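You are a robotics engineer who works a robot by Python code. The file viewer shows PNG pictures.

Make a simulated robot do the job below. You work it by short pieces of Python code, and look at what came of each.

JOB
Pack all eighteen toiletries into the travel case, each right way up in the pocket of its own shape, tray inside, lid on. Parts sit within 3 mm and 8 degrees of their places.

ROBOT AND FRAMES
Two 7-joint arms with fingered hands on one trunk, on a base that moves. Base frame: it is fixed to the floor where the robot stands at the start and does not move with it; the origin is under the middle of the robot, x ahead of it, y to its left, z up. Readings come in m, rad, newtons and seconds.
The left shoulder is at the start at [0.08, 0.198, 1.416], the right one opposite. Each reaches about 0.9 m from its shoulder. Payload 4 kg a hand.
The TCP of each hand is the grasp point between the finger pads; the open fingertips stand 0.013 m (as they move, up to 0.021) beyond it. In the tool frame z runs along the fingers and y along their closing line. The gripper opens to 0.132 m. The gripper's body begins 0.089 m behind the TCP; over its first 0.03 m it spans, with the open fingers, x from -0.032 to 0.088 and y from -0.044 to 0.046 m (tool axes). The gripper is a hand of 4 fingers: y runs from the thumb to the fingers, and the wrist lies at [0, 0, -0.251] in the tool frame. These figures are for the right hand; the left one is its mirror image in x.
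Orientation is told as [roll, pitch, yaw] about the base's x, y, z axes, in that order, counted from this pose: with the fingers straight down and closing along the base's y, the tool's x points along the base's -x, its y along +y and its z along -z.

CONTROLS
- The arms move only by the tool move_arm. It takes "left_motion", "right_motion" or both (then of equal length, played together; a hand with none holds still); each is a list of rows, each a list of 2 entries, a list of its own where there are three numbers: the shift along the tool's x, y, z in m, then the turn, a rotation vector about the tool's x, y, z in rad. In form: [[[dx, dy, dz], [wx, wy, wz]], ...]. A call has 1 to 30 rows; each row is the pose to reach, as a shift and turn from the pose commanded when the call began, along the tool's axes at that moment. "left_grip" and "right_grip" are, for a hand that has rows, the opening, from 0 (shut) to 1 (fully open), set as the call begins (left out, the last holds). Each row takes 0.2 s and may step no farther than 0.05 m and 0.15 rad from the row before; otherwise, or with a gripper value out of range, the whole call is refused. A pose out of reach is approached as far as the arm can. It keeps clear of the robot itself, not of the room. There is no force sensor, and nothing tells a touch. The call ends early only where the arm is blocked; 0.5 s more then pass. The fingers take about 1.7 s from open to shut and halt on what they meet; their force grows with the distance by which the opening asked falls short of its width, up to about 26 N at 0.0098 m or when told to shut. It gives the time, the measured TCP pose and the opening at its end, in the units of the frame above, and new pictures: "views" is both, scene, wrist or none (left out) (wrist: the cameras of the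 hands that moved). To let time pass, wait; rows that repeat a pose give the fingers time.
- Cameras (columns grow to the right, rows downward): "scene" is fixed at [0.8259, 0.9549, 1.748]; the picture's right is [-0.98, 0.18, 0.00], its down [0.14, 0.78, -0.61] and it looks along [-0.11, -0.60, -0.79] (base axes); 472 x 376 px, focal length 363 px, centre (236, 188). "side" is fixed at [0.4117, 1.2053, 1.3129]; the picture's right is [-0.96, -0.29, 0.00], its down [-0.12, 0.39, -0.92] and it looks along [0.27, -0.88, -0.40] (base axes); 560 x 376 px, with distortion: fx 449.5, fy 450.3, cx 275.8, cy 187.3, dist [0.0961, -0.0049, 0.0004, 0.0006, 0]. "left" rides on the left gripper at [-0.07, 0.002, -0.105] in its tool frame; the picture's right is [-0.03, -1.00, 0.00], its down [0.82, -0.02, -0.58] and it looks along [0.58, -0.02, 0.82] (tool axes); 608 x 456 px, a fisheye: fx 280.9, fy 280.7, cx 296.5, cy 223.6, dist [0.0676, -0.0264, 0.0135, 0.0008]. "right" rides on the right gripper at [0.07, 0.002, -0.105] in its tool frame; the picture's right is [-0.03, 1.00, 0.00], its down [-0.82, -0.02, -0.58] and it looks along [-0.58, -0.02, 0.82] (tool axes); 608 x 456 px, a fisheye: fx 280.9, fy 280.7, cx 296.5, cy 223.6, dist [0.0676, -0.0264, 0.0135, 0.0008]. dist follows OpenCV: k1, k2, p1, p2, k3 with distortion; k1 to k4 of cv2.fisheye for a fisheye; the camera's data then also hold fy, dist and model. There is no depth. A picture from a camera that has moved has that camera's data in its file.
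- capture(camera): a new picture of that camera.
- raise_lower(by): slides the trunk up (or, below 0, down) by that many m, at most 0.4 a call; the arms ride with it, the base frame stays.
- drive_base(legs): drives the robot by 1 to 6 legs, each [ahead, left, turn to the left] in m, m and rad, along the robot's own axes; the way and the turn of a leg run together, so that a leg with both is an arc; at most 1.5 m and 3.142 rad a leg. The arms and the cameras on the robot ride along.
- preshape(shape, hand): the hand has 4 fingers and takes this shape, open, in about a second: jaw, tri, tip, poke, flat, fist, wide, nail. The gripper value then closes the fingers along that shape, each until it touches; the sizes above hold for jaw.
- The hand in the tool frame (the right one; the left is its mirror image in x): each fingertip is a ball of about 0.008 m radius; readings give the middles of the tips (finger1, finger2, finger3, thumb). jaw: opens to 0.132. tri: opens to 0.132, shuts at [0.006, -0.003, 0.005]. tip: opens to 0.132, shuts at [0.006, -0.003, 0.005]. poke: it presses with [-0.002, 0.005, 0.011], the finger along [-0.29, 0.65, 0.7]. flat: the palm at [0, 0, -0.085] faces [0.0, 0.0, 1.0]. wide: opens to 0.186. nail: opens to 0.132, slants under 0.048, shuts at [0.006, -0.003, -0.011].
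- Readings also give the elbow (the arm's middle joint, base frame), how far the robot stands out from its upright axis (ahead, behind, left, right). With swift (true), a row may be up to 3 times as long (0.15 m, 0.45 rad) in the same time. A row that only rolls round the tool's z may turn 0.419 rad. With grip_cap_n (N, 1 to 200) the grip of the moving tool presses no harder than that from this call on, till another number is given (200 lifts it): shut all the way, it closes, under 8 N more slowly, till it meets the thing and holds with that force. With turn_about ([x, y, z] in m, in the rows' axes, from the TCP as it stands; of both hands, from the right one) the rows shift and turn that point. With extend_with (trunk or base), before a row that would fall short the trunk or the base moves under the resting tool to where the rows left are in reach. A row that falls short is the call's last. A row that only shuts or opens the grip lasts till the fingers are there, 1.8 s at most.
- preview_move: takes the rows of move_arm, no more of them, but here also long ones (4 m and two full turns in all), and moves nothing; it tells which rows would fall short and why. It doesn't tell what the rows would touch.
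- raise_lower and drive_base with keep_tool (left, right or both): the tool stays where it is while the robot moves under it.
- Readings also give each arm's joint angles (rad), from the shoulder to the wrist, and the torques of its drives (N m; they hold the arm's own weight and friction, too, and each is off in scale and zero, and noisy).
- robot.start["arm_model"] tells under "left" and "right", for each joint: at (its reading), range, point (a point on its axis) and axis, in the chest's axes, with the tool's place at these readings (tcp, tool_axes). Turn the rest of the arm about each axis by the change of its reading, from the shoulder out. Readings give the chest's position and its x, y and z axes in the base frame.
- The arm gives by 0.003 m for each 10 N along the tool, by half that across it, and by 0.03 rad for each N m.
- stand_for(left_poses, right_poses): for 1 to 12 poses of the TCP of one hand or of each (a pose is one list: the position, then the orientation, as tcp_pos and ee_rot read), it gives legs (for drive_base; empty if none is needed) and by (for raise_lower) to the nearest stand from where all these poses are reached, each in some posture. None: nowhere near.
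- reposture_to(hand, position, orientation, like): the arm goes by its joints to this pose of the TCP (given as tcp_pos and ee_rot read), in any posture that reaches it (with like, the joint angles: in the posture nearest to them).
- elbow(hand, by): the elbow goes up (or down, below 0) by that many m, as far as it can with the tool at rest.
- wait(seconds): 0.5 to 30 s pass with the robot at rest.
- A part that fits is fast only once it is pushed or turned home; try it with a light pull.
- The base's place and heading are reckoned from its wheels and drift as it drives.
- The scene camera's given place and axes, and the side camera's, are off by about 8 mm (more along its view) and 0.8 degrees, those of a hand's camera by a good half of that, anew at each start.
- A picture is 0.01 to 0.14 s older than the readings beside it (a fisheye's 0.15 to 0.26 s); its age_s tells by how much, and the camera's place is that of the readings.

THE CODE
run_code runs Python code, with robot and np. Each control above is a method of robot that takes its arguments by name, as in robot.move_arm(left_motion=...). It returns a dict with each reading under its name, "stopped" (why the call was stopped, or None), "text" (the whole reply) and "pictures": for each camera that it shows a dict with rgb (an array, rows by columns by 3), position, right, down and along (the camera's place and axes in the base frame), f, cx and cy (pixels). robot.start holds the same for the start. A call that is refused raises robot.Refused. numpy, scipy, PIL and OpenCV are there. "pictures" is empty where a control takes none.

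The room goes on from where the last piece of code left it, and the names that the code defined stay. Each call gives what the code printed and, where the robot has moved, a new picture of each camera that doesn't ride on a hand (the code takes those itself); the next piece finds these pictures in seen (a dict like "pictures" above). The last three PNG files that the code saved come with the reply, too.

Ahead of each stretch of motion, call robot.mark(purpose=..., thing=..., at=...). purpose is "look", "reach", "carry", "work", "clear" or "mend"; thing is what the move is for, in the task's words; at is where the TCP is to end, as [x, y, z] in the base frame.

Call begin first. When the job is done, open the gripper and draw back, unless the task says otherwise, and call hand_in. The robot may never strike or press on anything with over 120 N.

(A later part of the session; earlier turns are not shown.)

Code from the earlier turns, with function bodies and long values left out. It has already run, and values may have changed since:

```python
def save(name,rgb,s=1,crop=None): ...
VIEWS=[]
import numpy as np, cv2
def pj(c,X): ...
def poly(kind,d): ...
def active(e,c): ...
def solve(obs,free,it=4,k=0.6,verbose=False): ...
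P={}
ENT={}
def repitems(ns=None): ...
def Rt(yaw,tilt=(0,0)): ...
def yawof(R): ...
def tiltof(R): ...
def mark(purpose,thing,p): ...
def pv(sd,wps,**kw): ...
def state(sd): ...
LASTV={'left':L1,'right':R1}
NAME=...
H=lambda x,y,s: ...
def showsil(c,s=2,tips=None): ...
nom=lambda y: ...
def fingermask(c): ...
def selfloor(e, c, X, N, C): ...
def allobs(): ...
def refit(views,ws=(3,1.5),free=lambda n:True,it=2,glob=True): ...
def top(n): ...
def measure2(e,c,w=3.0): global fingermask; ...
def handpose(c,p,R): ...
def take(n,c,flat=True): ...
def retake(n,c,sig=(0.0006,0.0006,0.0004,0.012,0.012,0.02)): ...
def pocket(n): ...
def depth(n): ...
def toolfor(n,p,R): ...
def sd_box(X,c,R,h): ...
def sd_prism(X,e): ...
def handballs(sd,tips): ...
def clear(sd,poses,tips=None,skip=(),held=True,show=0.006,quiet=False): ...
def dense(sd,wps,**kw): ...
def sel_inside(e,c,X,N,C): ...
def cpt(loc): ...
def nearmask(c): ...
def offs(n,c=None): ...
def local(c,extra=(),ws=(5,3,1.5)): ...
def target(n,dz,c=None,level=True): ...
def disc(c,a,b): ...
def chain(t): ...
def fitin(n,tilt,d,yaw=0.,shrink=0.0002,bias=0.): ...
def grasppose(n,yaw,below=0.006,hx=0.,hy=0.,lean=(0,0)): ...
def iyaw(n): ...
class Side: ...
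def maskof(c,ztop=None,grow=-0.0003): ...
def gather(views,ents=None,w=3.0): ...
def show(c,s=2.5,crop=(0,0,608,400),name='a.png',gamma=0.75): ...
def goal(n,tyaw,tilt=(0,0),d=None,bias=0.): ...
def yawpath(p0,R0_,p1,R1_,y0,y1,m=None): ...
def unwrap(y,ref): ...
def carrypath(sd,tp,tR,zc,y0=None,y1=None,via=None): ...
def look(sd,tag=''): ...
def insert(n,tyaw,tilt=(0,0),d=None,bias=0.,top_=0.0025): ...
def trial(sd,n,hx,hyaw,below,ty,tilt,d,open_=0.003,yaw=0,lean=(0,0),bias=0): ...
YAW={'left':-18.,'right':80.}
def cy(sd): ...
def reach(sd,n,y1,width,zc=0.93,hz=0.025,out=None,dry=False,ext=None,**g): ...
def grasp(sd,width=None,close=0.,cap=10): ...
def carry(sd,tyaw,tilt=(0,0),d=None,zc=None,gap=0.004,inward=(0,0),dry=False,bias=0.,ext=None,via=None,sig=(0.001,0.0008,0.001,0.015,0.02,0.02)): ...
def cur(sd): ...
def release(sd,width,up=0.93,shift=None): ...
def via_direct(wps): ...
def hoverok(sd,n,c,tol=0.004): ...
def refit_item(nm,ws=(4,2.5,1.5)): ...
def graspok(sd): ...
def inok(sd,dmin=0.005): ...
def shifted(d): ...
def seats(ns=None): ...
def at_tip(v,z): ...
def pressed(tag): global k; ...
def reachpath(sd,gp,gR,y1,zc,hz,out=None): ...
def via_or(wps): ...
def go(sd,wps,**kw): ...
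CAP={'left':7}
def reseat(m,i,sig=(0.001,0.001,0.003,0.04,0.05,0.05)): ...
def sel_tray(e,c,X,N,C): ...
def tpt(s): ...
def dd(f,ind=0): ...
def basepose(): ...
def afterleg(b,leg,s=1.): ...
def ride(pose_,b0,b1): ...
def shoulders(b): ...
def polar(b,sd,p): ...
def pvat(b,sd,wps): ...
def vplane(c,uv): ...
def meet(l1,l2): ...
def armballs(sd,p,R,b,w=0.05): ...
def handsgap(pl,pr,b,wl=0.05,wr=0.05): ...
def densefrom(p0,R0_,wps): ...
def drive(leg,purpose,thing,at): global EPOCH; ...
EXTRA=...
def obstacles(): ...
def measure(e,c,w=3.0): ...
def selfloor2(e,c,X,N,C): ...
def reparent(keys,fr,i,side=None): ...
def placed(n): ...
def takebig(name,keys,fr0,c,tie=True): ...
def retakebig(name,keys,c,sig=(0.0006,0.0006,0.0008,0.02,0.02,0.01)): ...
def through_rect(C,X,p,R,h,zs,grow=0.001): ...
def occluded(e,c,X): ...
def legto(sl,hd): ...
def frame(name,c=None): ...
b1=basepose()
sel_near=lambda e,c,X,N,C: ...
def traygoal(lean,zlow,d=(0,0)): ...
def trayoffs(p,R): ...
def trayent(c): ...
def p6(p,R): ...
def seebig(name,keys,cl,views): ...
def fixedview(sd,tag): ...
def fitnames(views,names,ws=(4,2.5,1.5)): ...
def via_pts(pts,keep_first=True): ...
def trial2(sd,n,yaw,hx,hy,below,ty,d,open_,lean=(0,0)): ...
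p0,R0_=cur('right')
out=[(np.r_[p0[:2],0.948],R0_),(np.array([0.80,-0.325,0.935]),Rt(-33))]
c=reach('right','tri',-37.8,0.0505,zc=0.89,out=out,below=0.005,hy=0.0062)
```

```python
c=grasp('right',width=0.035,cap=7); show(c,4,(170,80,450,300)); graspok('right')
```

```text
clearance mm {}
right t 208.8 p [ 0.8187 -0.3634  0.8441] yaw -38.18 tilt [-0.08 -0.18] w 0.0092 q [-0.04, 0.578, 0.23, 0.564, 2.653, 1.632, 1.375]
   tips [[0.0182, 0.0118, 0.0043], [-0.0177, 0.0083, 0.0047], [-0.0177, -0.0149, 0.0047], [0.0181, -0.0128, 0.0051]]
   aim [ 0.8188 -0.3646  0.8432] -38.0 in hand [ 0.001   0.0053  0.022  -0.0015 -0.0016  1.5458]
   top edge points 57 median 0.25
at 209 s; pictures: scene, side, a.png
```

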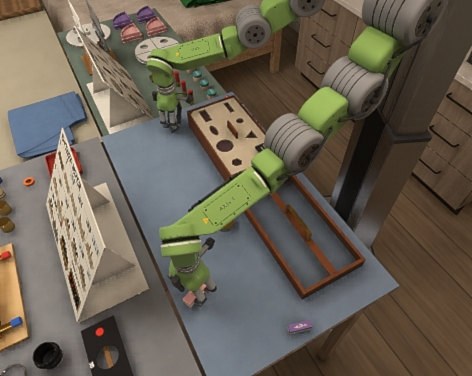

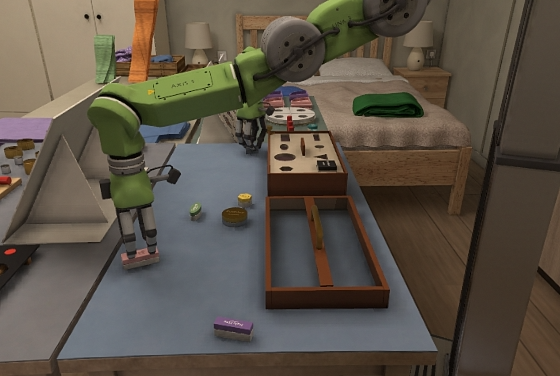

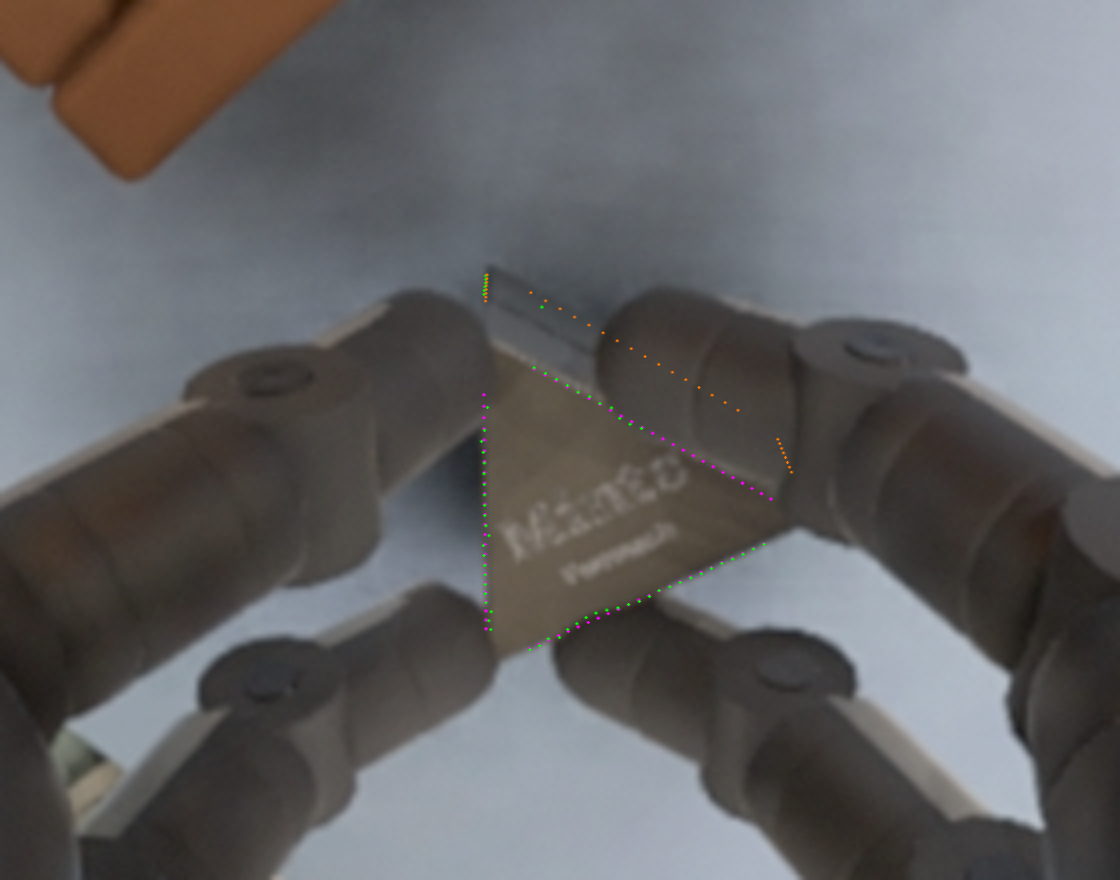

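```python
kw=dict(d=0.0072,zc=0.953)
carry('right',-90,dry=True,**kw)
c=carry('right',-90,sig=(0.0015,0.001,0.001,0.03,0.03,0.04),**kw); show(c,2.5); show(c,4,(170,80,450,300),name='b.png'); seats(['black'])
```

```text
clearance mm {}
clearance mm {'tray': 1.7}
every row is in reach 0.001340344922438631
clearance mm {}
clearance mm {'tray': 1.7}
(33123, 0.13163861918925024)
tri foot - pocket mm [-0.13  1.3   5.33] yaw -0.05 tilt [-0.23 -1.74] hand [ 0.0018  0.006   0.0215  0.0302 -0.0035  1.5455] view [-0.0009  0.0005 -0.0001  0.0003  0.0007  0.0004]
right t 212.7 p [ 0.6117 -0.128   0.9172] yaw -88.99 tilt [-0.06 -0.  ] w 0.0103 q [-0.553, -0.485, 0.679, 1.651, 2.278, 2.332, 2.4]
   tips [[0.0182, 0.0118, 0.0043], [-0.0184, 0.0071, 0.0047], [-0.0177, -0.0124, 0.0045], [0.0181, -0.0128, 0.0051]]
black   [-0.1 -0.  -9.5] yaw -0.0 tilt [ 0.  -0.4] sd z 2.5
at 213 s; pictures: scene, side, a.png, b.png
```

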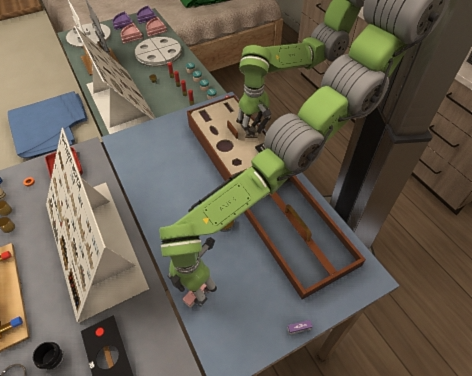

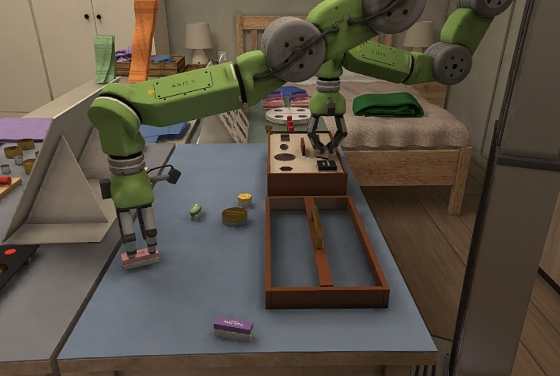

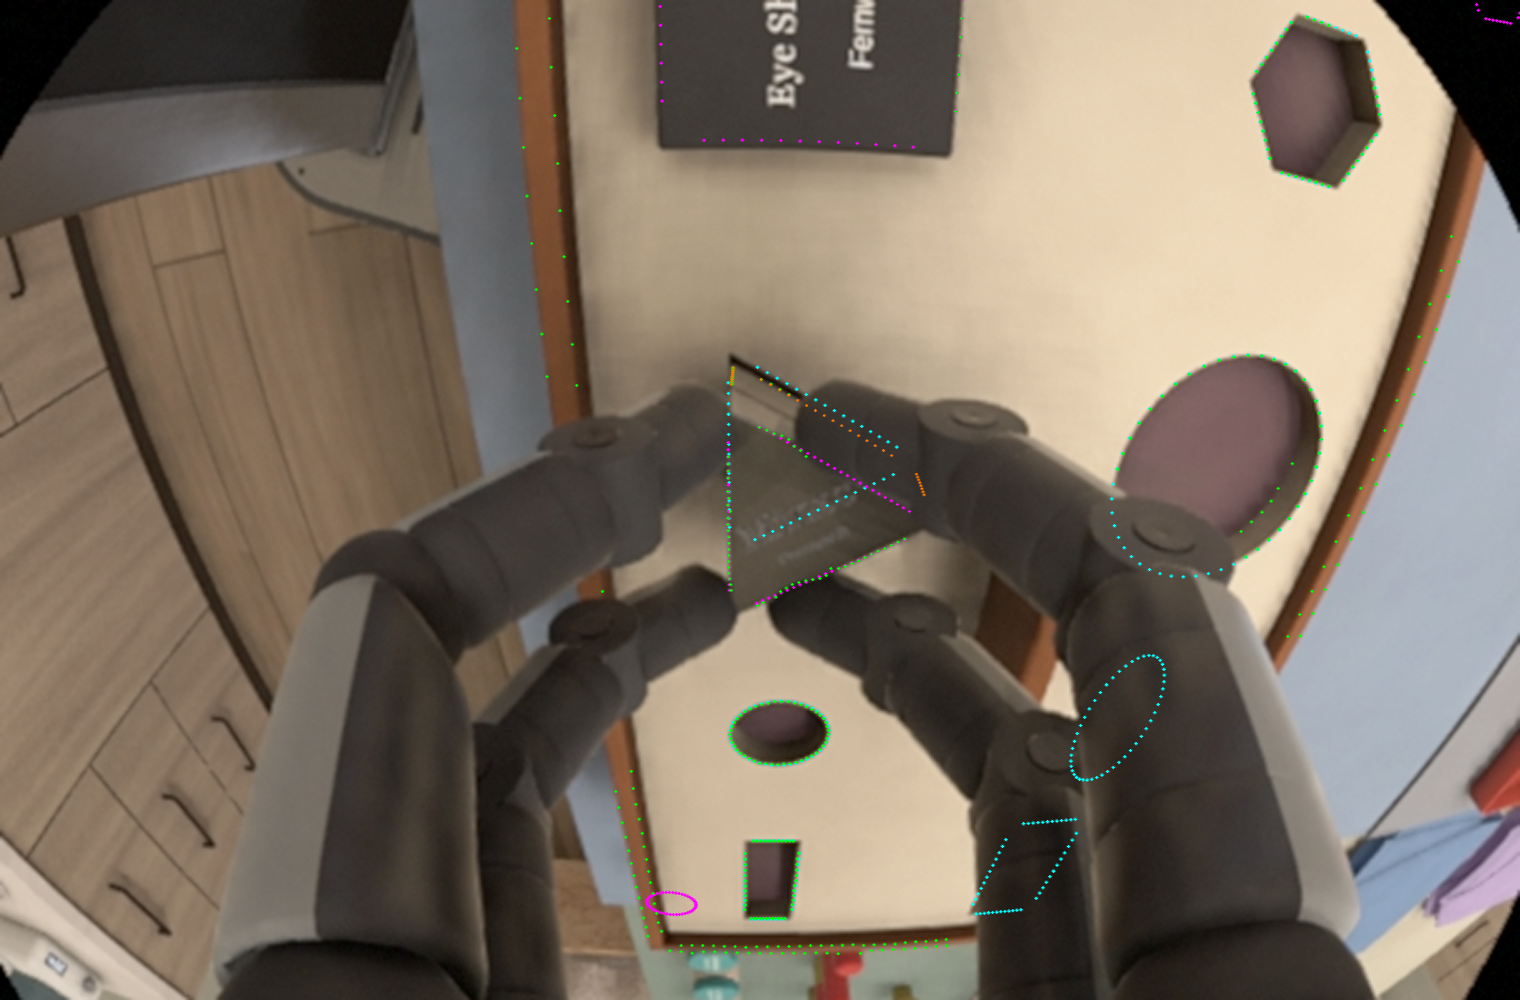

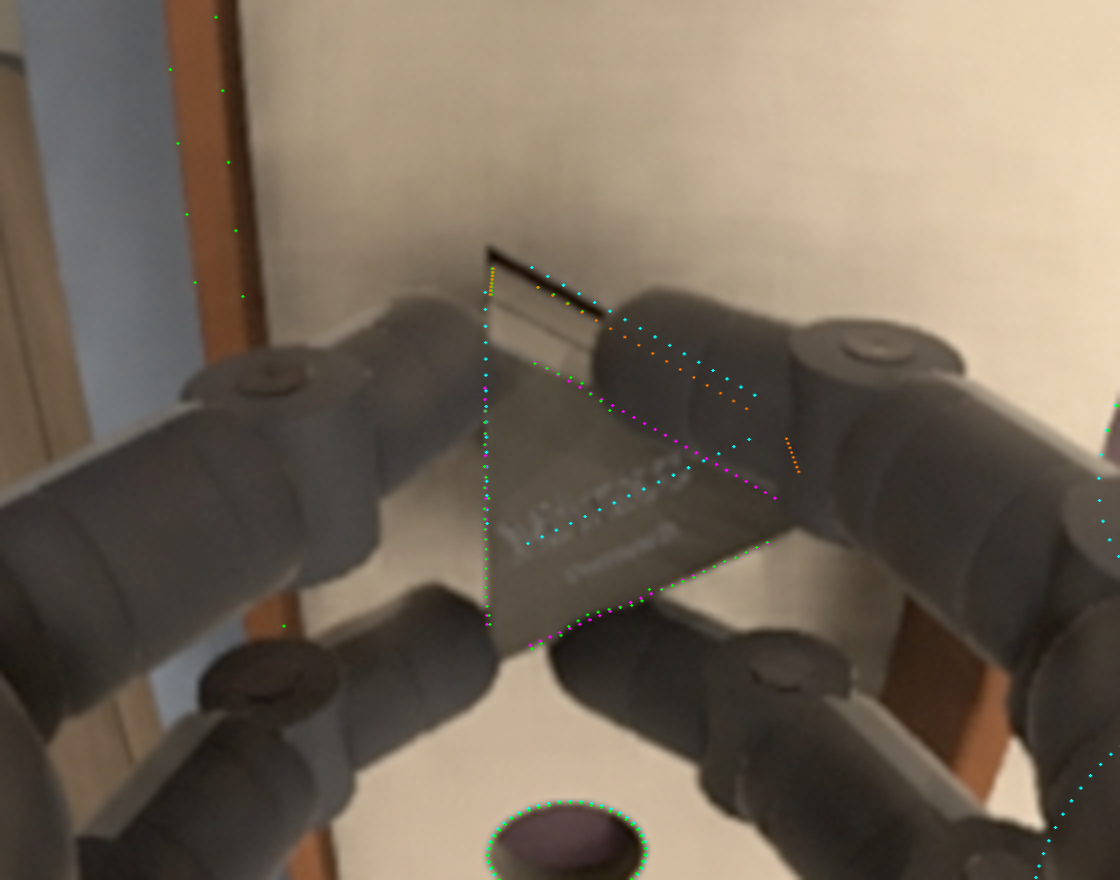

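```python
print(refit_item('black',(6,4,2))); seats(['black'])
g=VIEWS[c['id']-1]; ims=[]
for v in (g,c):
    crop=(280,130,385,255); s=7; im=v['rgb'][crop[1]:crop[3],crop[0]:crop[2]].astype(np.float32); im=np.clip((im-25)/(170-25),0,1)**.8*255
    im=cv2.resize(im.astype(np.uint8),None,fx=s,fy=s,interpolation=cv2.INTER_CUBIC)
    e=[e for e in ENT.values() if e.name=='tri' and active(e,v)][0]; p,R=frame(e.fr,v); O=poly('tri',P['di_tri'])
    for z,col in((0,(255,128,0)),(P['_Htri'][0],(255,0,255))):
        for q in (pj(v,p+np.c_[O,np.full(3,z)]@R.T)-crop[:2]+.5)*s: cv2.circle(im,(int(q[0]),int(q[1])),2,col,-1)
    if v is c:
        pp,pR=pocket('tri')
        for q in (pj(v,pp+np.c_[poly('tri',P['dp_tri']),np.zeros(3)]@pR.T)-crop[:2]+.5)*s: cv2.circle(im,(int(q[0]),int(q[1])),2,(0,255,255),-1)
    ims.append(im)
save('a.png',np.hstack(ims))
```

```text
black   [ 1.0225 -0.3955] -2.7 top 0.8447 item [45.1] pocket [47.6] [-0.0508  0.1265] sd [0.6]
(24, 0.03865176911838613)
black   [-0.5 -0.7 -9.1] yaw 0.1 tilt [ 1.4 -1.2] sd z 2.9
at 213 s; pictures: a.png
```

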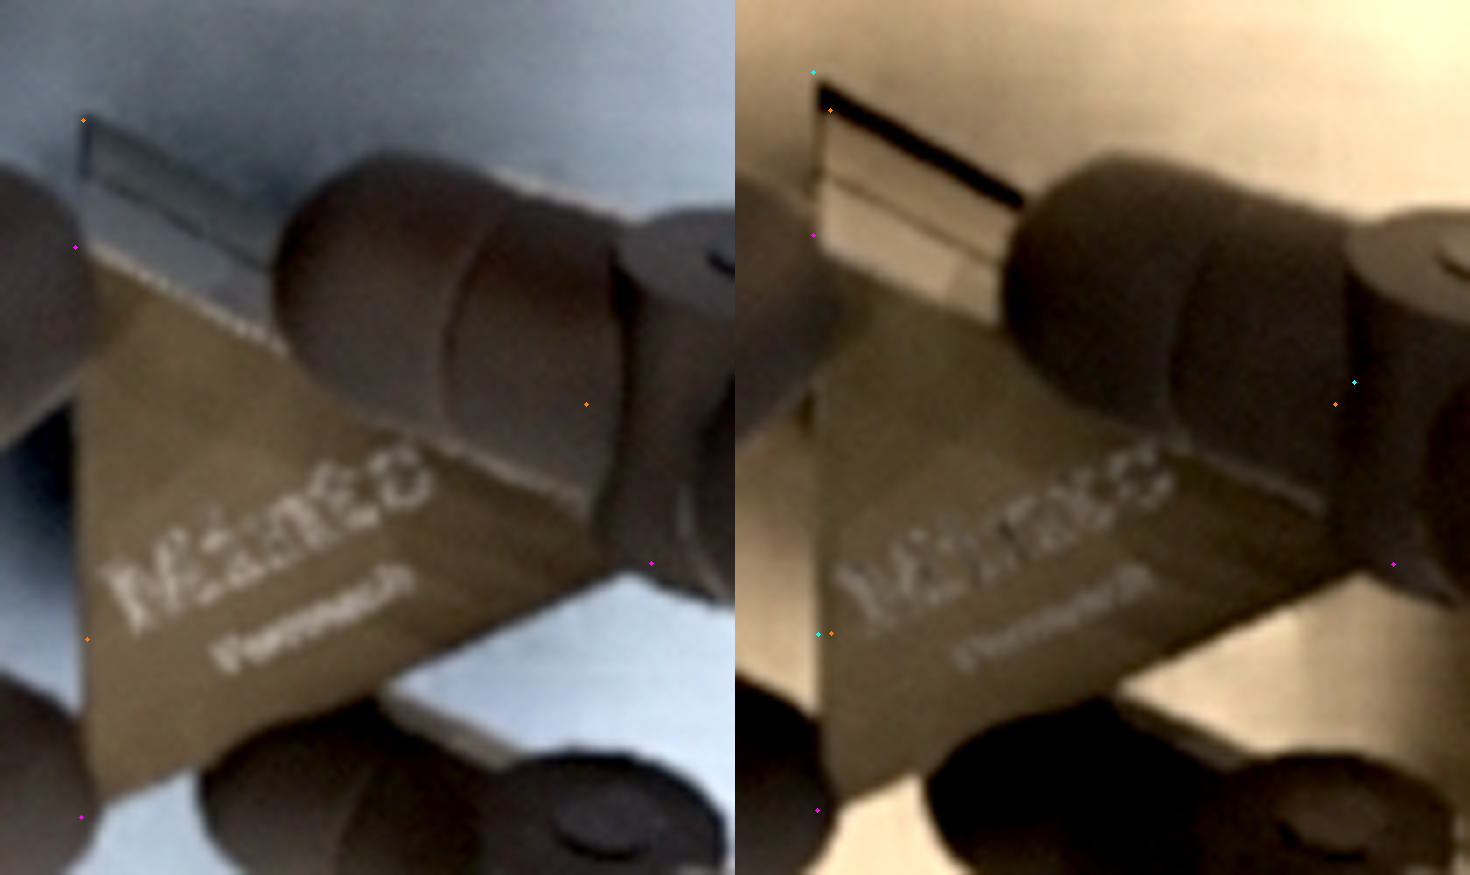

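```python
k2=ENT['tri'].fr; k1=[o for o in EXTRA if o.get('tie')==k2][0]['deps'][1]
EXTRA.append(dict(fn=lambda k1=k1,k2=k2:(P[k2]-P[k1])/np.array([0.0002,0.0002,0.0002,0.003,0.003,0.004]),deps=[k1,k2],sig=1.0,k=10))
print(solve(allobs(),lambda n:True,it=2)); print(P[k1],P[k2]); offs('tri'); seats(['black']); repitems(['black'])
c=insert('tri',-90,(0,0),0.0074); show(c,4,(170,80,450,300)); inok('right')
p0,R0_=cur('right'); clear('right',[(p0+[0,0,z],R0_) for z in(0,.005,.01,.02,.04)],nom(0.008+0.016),held=False,skip=('tri',),show=0.008)
```

```text
(33141, 0.13202411612317633)
[0.0014 0.0055 0.0217 0.0113 0.0039 1.5469] [0.0017 0.0057 0.0217 0.0127 0.0025 1.542 ]
tri foot - pocket mm [-0.46  1.19  5.14] yaw -0.25 tilt [ 0.09 -0.73] hand [0.0017 0.0057 0.0217 0.0127 0.0025 1.542 ] view [-0.0009  0.0005 -0.0001  0.0003  0.0007  0.0004]
black   [-0.5 -0.8 -7.6] yaw 0.1 tilt [ 1.4 -1.3] sd z 0.5
black   [ 1.0225 -0.3955] -2.6 top 0.8435 item [45.] pocket [47.6] [-0.0508  0.1265] sd [0.1]
clearance mm {'tray': 1.3}
tri foot - pocket mm [ 0.45 -0.52 -8.13] yaw 0.10 tilt [ 0.   -0.42] hand [ 0.0014  0.0056  0.0214  0.0181 -0.0025  1.5389] view [-0.0001 -0.     -0.0003 -0.0008  0.0009  0.0006]
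right t 214.0 p [ 0.6129 -0.1295  0.9037] yaw -88.46 tilt [0.12 0.62] w 0.0103 q [-0.545, -0.464, 0.644, 1.63, 2.309, 2.292, 2.412]
   tips [[0.018, 0.0118, 0.0036], [-0.0184, 0.0071, 0.0047], [-0.0185, -0.014, 0.0055], [0.0181, -0.0128, 0.0051]]
   aim [ 0.6124 -0.1291  0.9047] -88.73 [-0.16  0.73] play 1.33
   top edge points 54 median 0.15
clearance mm {'tray': 0.1, 'wall_u-': 3.2, 'thandle': 5.7}
at 214 s; pictures: scene, side, a.png
```

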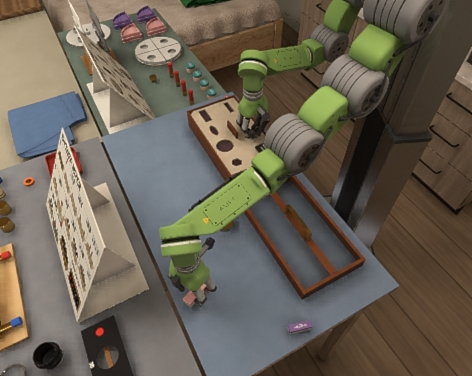

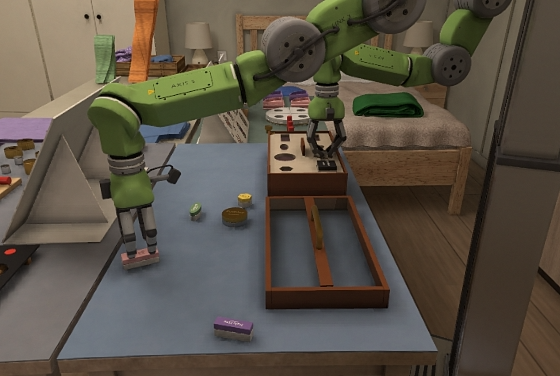

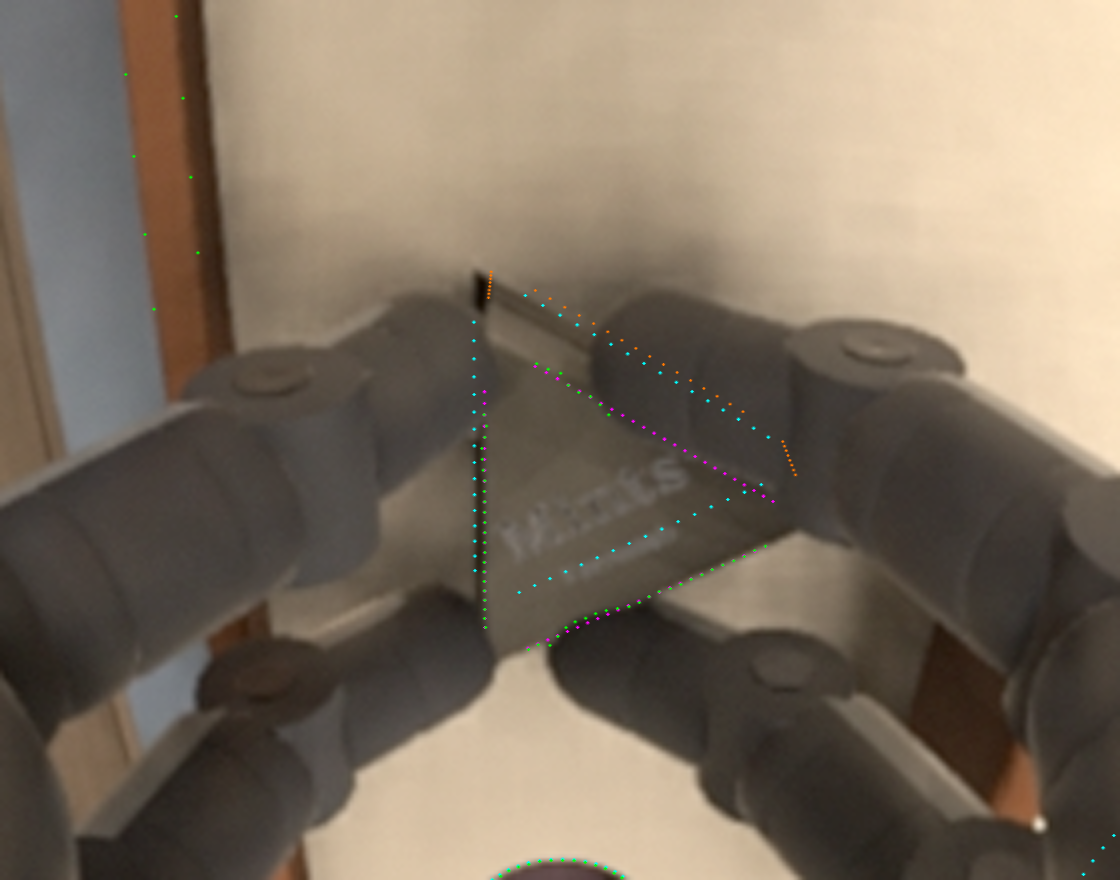

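```python
p0,R0_=cur('right'); out=[(np.r_[p0[:2],0.928],R0_),(np.array([0.60,-0.30,0.928]),Rt(-90)),(np.array([0.572,-0.412,0.922]),Rt(-90))]
gp,gR=grasppose('lip',-90,below=0.0055,hx=0.018); wps=reachpath('right',gp,gR,-90,0.89,0.025,out)
clear('right',dense('right',wps),nom(0.008+0.017),held=False,skip=('tri',),show=0.012); print(pv('right',wps+[(gp,gR)]))
release('right',0.030,up=0.928); CAP['right']=8
c=reach('right','lip',-90,0.035,zc=0.89,out=out,below=0.0055,hx=0.018); show(c,2.5); hoverok('right','lip',c)
```

```text
clearance mm {'tray': 3.4, 'wall_u-': 4.1, 'thandle': 5.6}
every row is in reach
clearance mm {'lip': 4.9}
(33574, 0.13153355597115132)
right t 217.9 p [ 0.5693 -0.4172  0.8719] yaw -89.89 tilt [-0.07  0.02] w 0.036 q [0.374, -0.278, 0.613, 1.37, 2.421, 2.103, 1.632]
   tips [[0.0182, 0.0256, 0.0053], [-0.018, 0.025, 0.0052], [-0.0177, -0.026, 0.0047], [0.0186, -0.0241, 0.0049]]
lip     [ 0.5696 -0.3987] 3.3 top 0.8468 item [25.3] pocket [27.5] [-0.0508 -0.0422] sd [0.1]
   top edge points 47 median 0.21
at 218 s; pictures: scene, side, a.png
```

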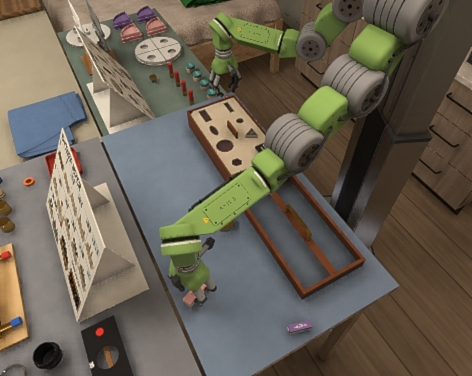

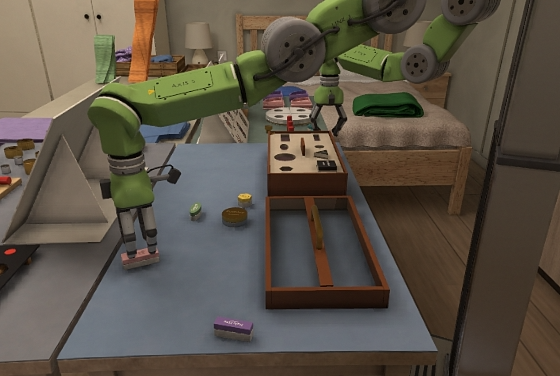

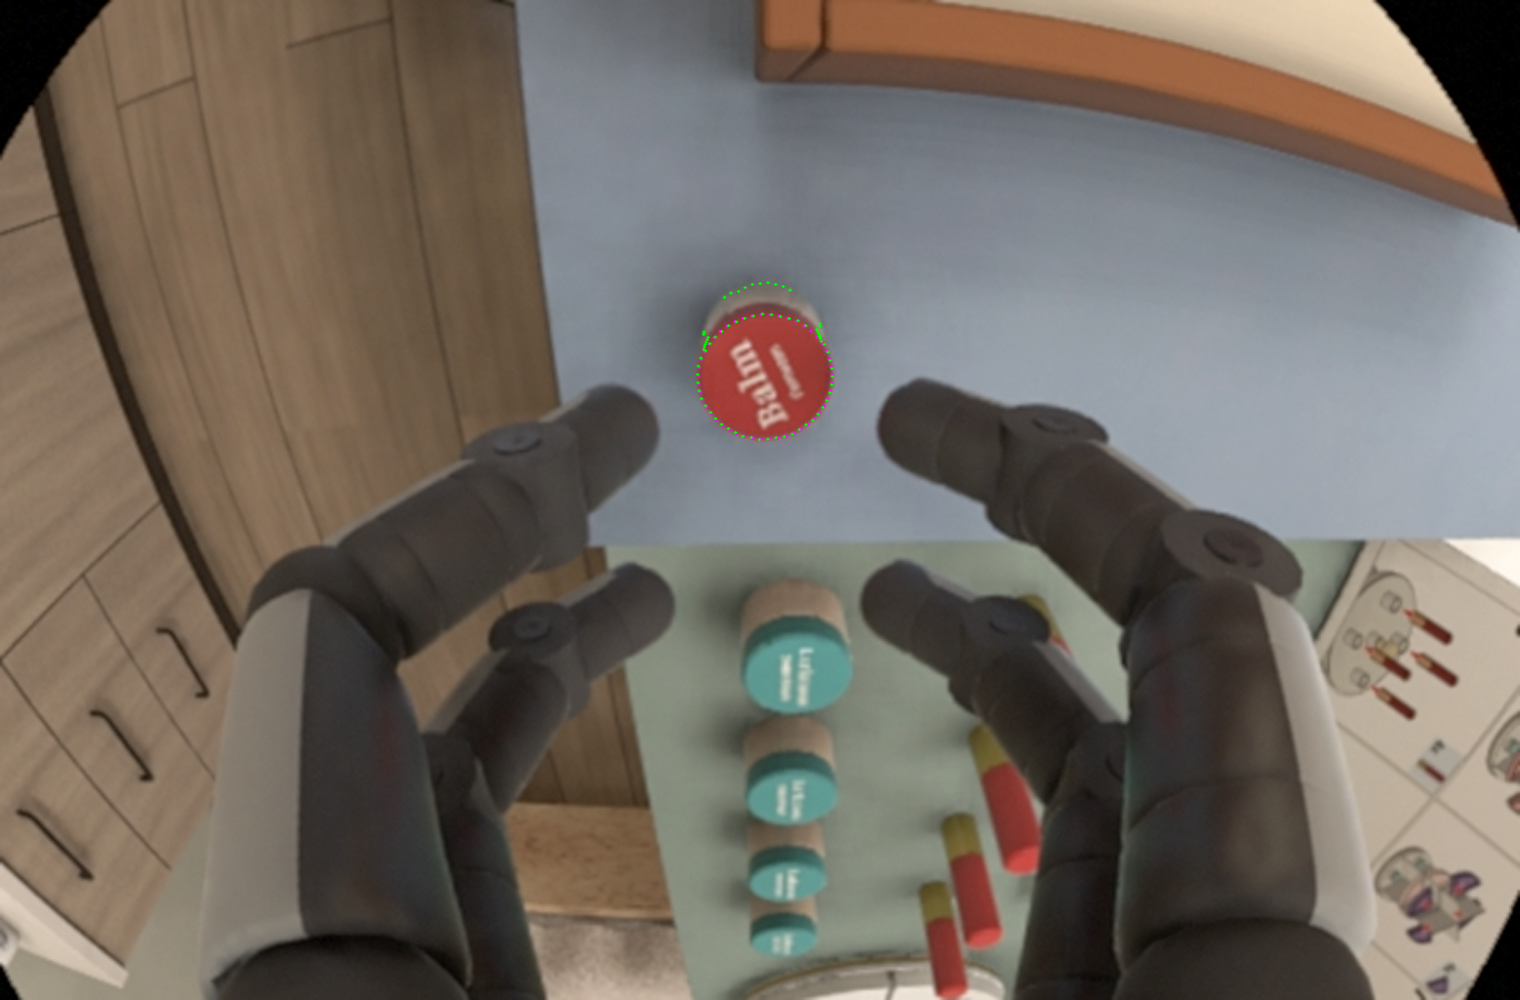

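```python
c=grasp('right',close=0.008,cap=9); show(c,4,(170,80,450,300)); graspok('right')
kw=dict(d=0.008,zc=0.938)
carry('right',-90,dry=True,**kw)
```

```text
clearance mm {'lip': 3.5}
right t 220.1 p [ 0.5703 -0.4173  0.8463] yaw -89.84 tilt [-0.05  0.05] w 0.0189 q [0.372, -0.246, 0.545, 1.337, 2.478, 2.0, 1.691]
   tips [[0.018, 0.0193, 0.0041], [-0.018, 0.0074, 0.0009], [-0.019, -0.0056, 0.0007], [0.0177, -0.0187, 0.0048]]
   aim [ 0.5696 -0.4167  0.8463] -90 in hand [ 0.0178  0.0005  0.0242 -0.0115  0.0035  1.6255]
   top edge points 67 median 0.11
clearance mm {}
clearance mm {'tray': 3.2}
every row is in reach 0.0011029356116390512
at 220 s; pictures: scene, side, a.png
```

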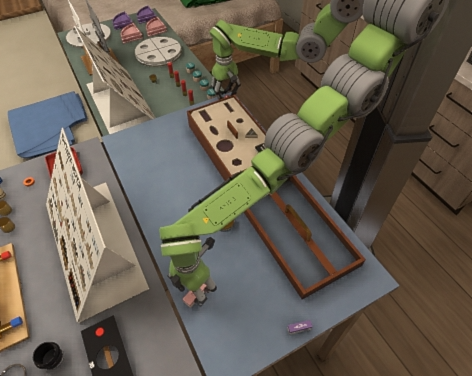

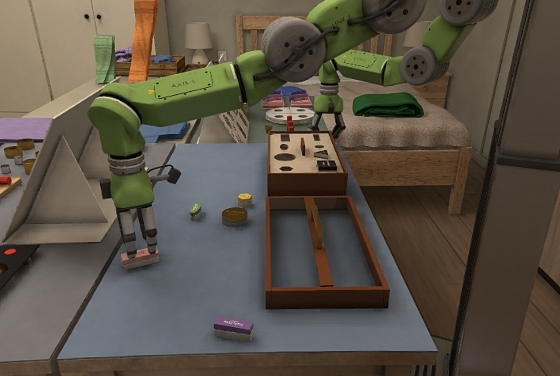

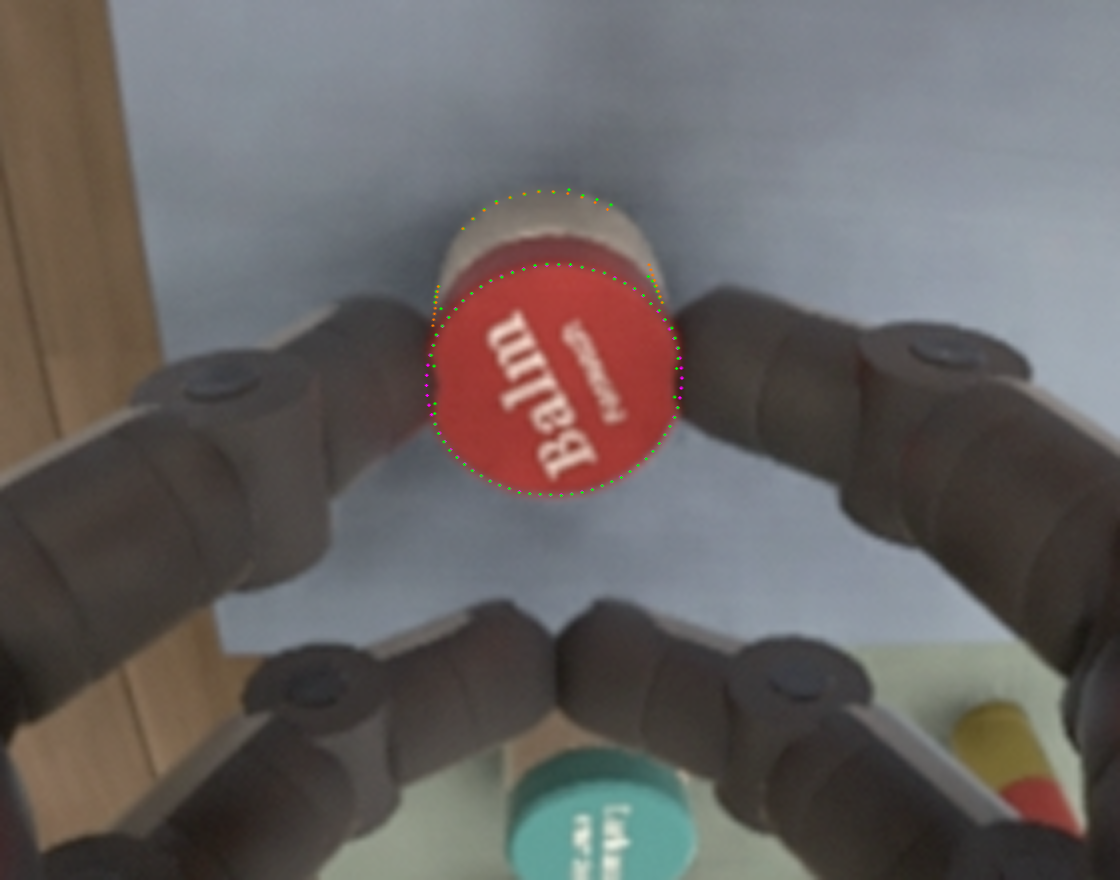

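```python
c=carry('right',-90,sig=(0.001,0.0008,0.001,0.015,0.04,0.02),**kw); show(c,2.5); seats(['black','tri'])
```

```text
clearance mm {}
clearance mm {'tray': 3.2}
(33942, 0.13146608256534742)
lip foot - pocket mm [0.07 1.23 3.33] yaw -0.00 tilt [ 0.1  -0.16] hand [ 0.0177  0.0007  0.0245 -0.0089  0.0085  1.6255] view [-0.     -0.     -0.0006 -0.002   0.0008  0.0004]
right t 222.8 p [ 0.6162 -0.2281  0.9184] yaw -90.02 tilt [-0.39 -0.67] w 0.0189 q [-0.216, -0.447, 0.632, 1.676, 2.271, 2.34, 2.075]
   tips [[0.018, 0.0193, 0.0041], [-0.018, 0.0074, 0.0009], [-0.019, -0.0056, 0.0007], [0.0177, -0.0187, 0.0048]]
black   [-0.5 -0.9 -7.6] yaw 0.1 tilt [ 1.  -1.1] sd z 0.4
tri     [-0.  0. -9.] yaw -0.0 tilt [0. 0.] sd z 9000.0
at 223 s; pictures: scene, side, a.png
```

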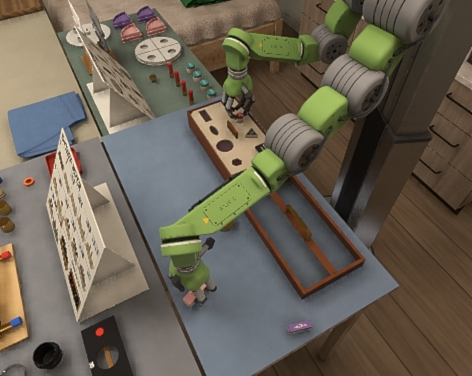

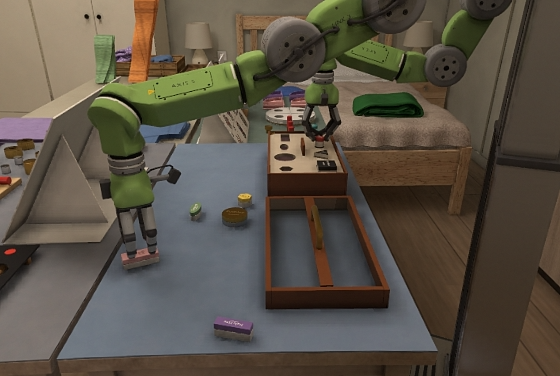

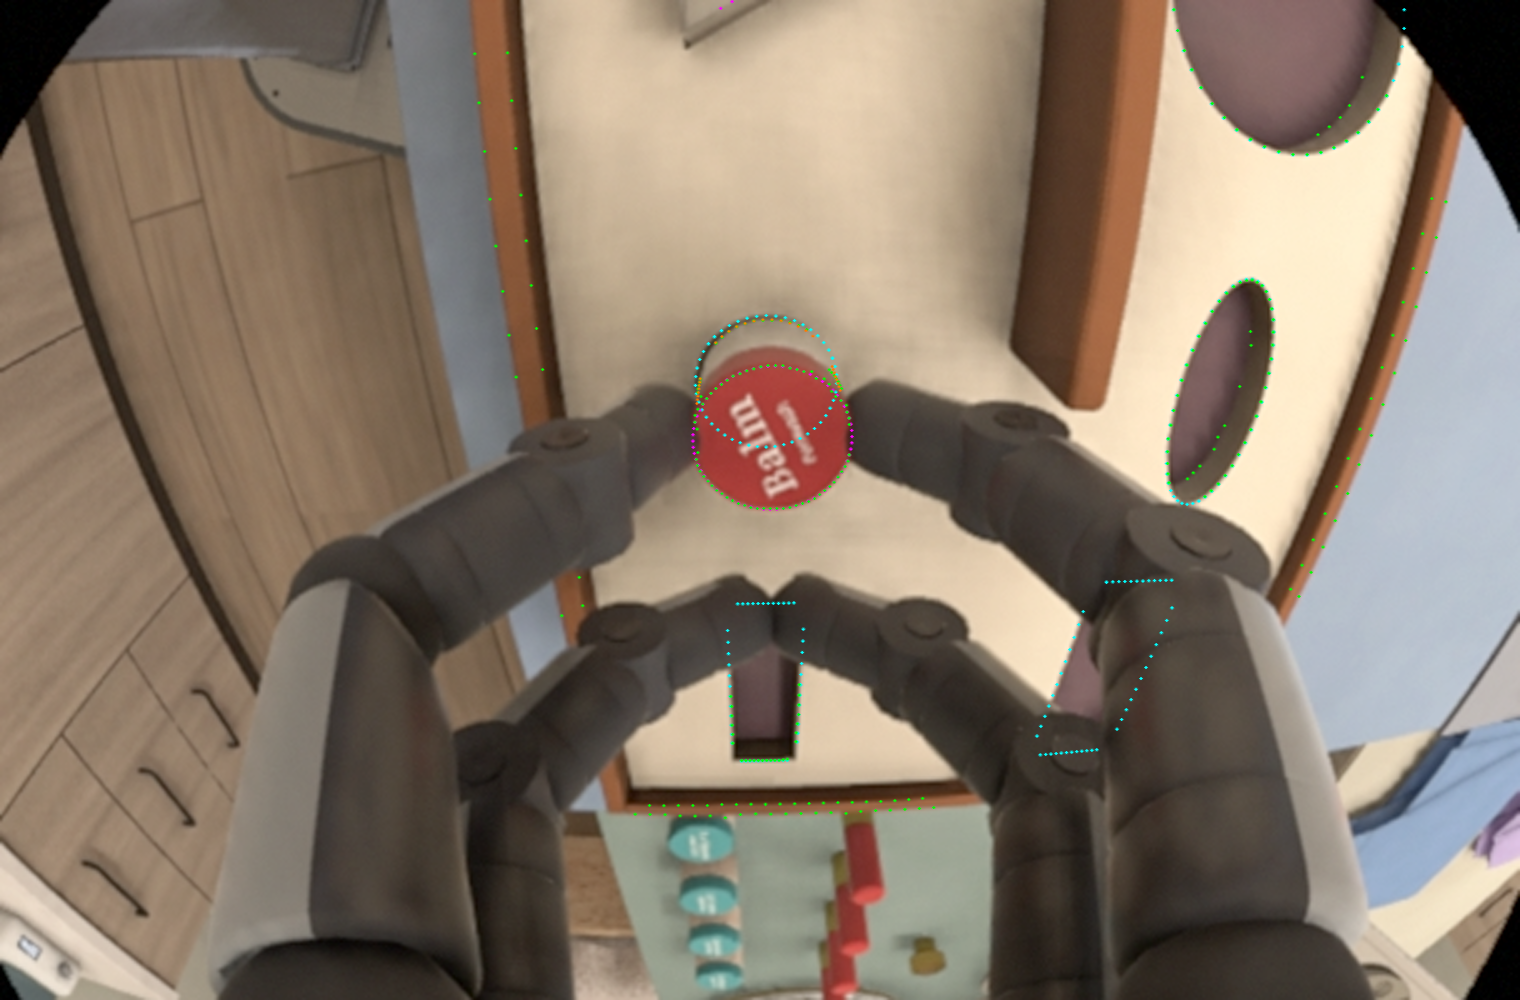

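```python
def insert2(n,tyaw,tilt=(0,0),d=None,gain=0.7,top_=0.0022):
    sd=ENT[n].side; tp,tR,play,d=goal(n,tyaw,tilt,d,0.); p,R=frame(ENT[n].fr,LASTV[sd]); e=(p-pocket(n)[0])*[1,1,0]; tp=tp+(1-gain)*e
    a=tp+[0,0,d+top_]; clear(sd,[(a,tR),(tp,tR)],show=0.004)
    go(sd,[(a,tR),(tp,tR)],blend=0.001,vmax=0.005,wmax=0.015,acc=0.002,hold=1)
    c=look(sd,'in '+n); retake(n,c,(0.001,0.001,0.001,0.02,0.03,0.02)); local(c); offs(n); state(sd); print('   aim',tp,round(yawof(tR),2),tiltof(tR).round(2),'play',round(play*1000,2)); return c
c=insert2('lip',-90,(0,0),0.008,gain=0.68); show(c,4,(170,80,450,300)); inok('right')
p0,R0_=cur('right'); clear('right',[(p0+[0,0,z],R0_) for z in(0,.005,.01,.02,.04)],nom(0.008+0.016),held=False,skip=('lip',),show=0.008)
```

```text
clearance mm {'tray': 3.5}
lip foot - pocket mm [-0.1  -0.23 -7.22] yaw -0.00 tilt [-0.25 -0.34] hand [ 0.0175  0.0006  0.0245 -0.007   0.0015  1.6255] view [-0.0013 -0.0006 -0.     -0.0019 -0.0003  0.0006]
right t 224.0 p [ 0.6162 -0.2293  0.9078] yaw -89.86 tilt [-0.34 -0.74] w 0.0189 q [-0.213, -0.433, 0.597, 1.669, 2.304, 2.29, 2.105]
   tips [[0.018, 0.0193, 0.0041], [-0.018, 0.0074, 0.0009], [-0.019, -0.0056, 0.0007], [0.0177, -0.0187, 0.0048]]
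   aim [ 0.6163 -0.2289  0.9071] -90.0 [-0.49 -0.51] play 1.1
   top edge points 65 median 0.17
clearance mm {'tray': 4.0, 'thandle': 5.8}
at 224 s; pictures: scene, side, a.png
```

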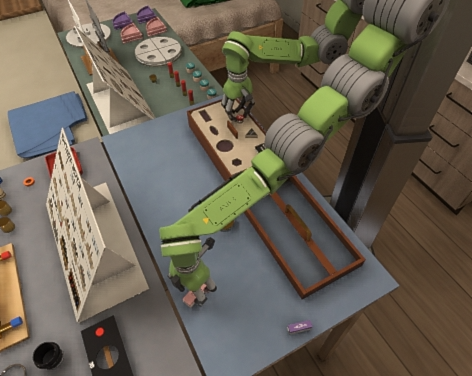

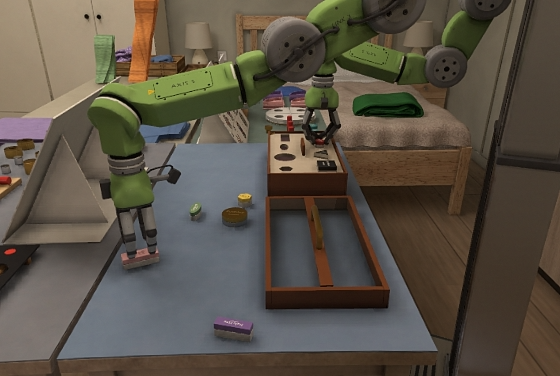

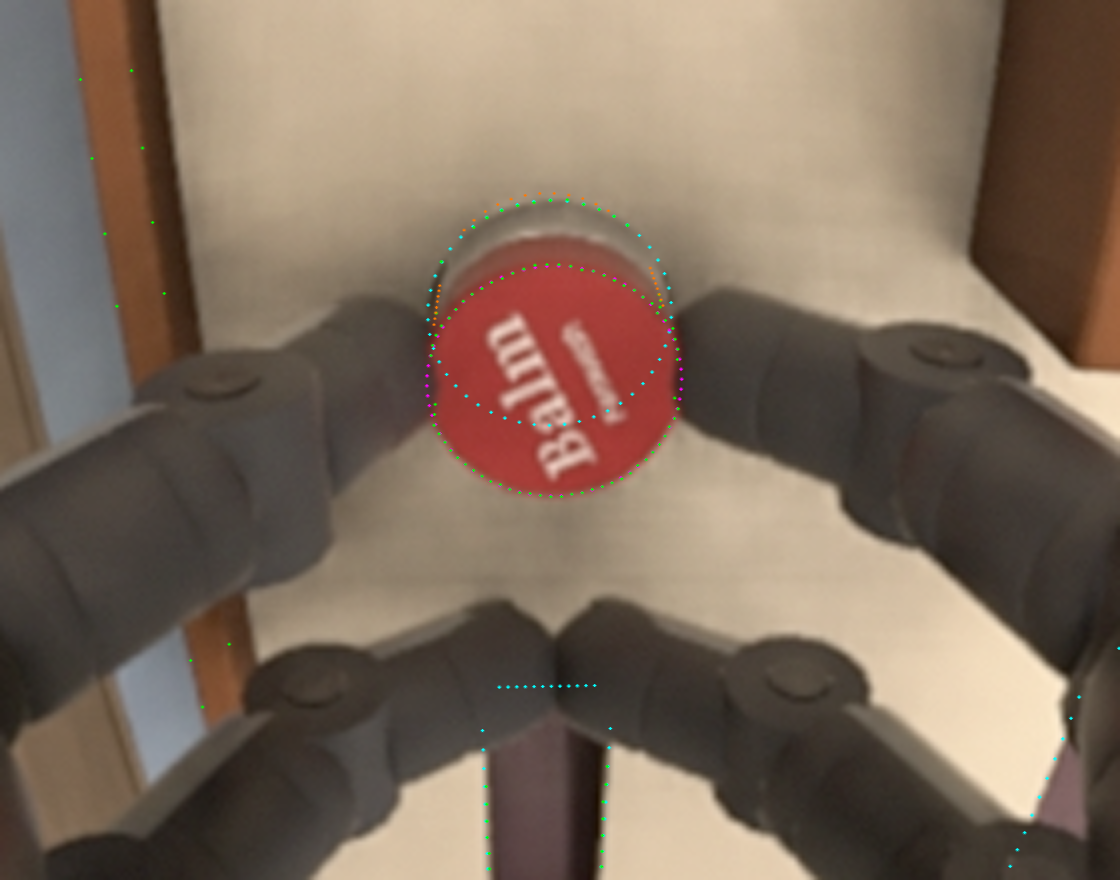

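```python
release('right',0.033,up=0.935)
p0,R0_=cur('right'); wps=[(np.r_[p0[:2],0.93],R0_),(np.array([0.61,-0.36,0.935]),R0_),(np.array([0.58,-0.57,0.965]),Rt(-75))]
clear('right',dense('right',wps),nom(0.008+0.0165),held=False,skip=('lip',),show=0.012)
mark('clear',NAME['lip'],wps[-1][0]); go('right',wps); YAW['right']=-75
c=look('left','hover pink 2'); local(c); state('left'); hoverok('left','pink',c)
c=grasp('left',cap=10); show(c,4,(170,60,450,300)); graspok('left')
kw=dict(d=0.007,zc=0.935,via=via_pts([(0.88,-0.05,0.935)]))
carry('left',-90,dry=True,**kw); print('gap',handsgap(goal('pink',-90,(0,0),0.007)[:2],cur('right'),b1))
```

```text
clearance mm {'thandle': 6.8, 'tray': 7.0, 'wall_u-': 10.2}
left t 228.8 p [1.0123 0.2664 0.8653] yaw -156.08 tilt [-0.35  0.17] w 0.0362 q [0.557, 0.572, 0.325, 0.48, 0.503, -1.648, -0.803]
   tips [[-0.0183, 0.0255, 0.0053], [0.0186, 0.0258, 0.0047], [0.0182, -0.0261, 0.0051], [-0.0185, -0.026, 0.0048]]
   top edge points 48 median 0.2
clearance mm {'pink': 4.6}
left t 231.2 p [1.0141 0.268  0.8428] yaw -156.18 tilt [ 0.15 -0.05] w 0.0227 q [0.553, 0.667, 0.197, 0.421, 0.445, -1.522, -0.85]
   tips [[-0.018, 0.0205, 0.005], [0.0178, 0.019, 0.0051], [0.0178, -0.0178, 0.0056], [-0.0187, -0.0169, 0.0048]]
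   aim [1.0132 0.2672 0.8432] -156.3 in hand [ 0.      0.0009  0.0207 -0.0017  0.0109  3.1614]
   top edge points 72 median 0.17
clearance mm {}
clearance mm {'tray': -0.1}
every row is in reach 0.0008792388169084758
gap 0.157663215257817
at 231 s; pictures: scene, side, a.png
```

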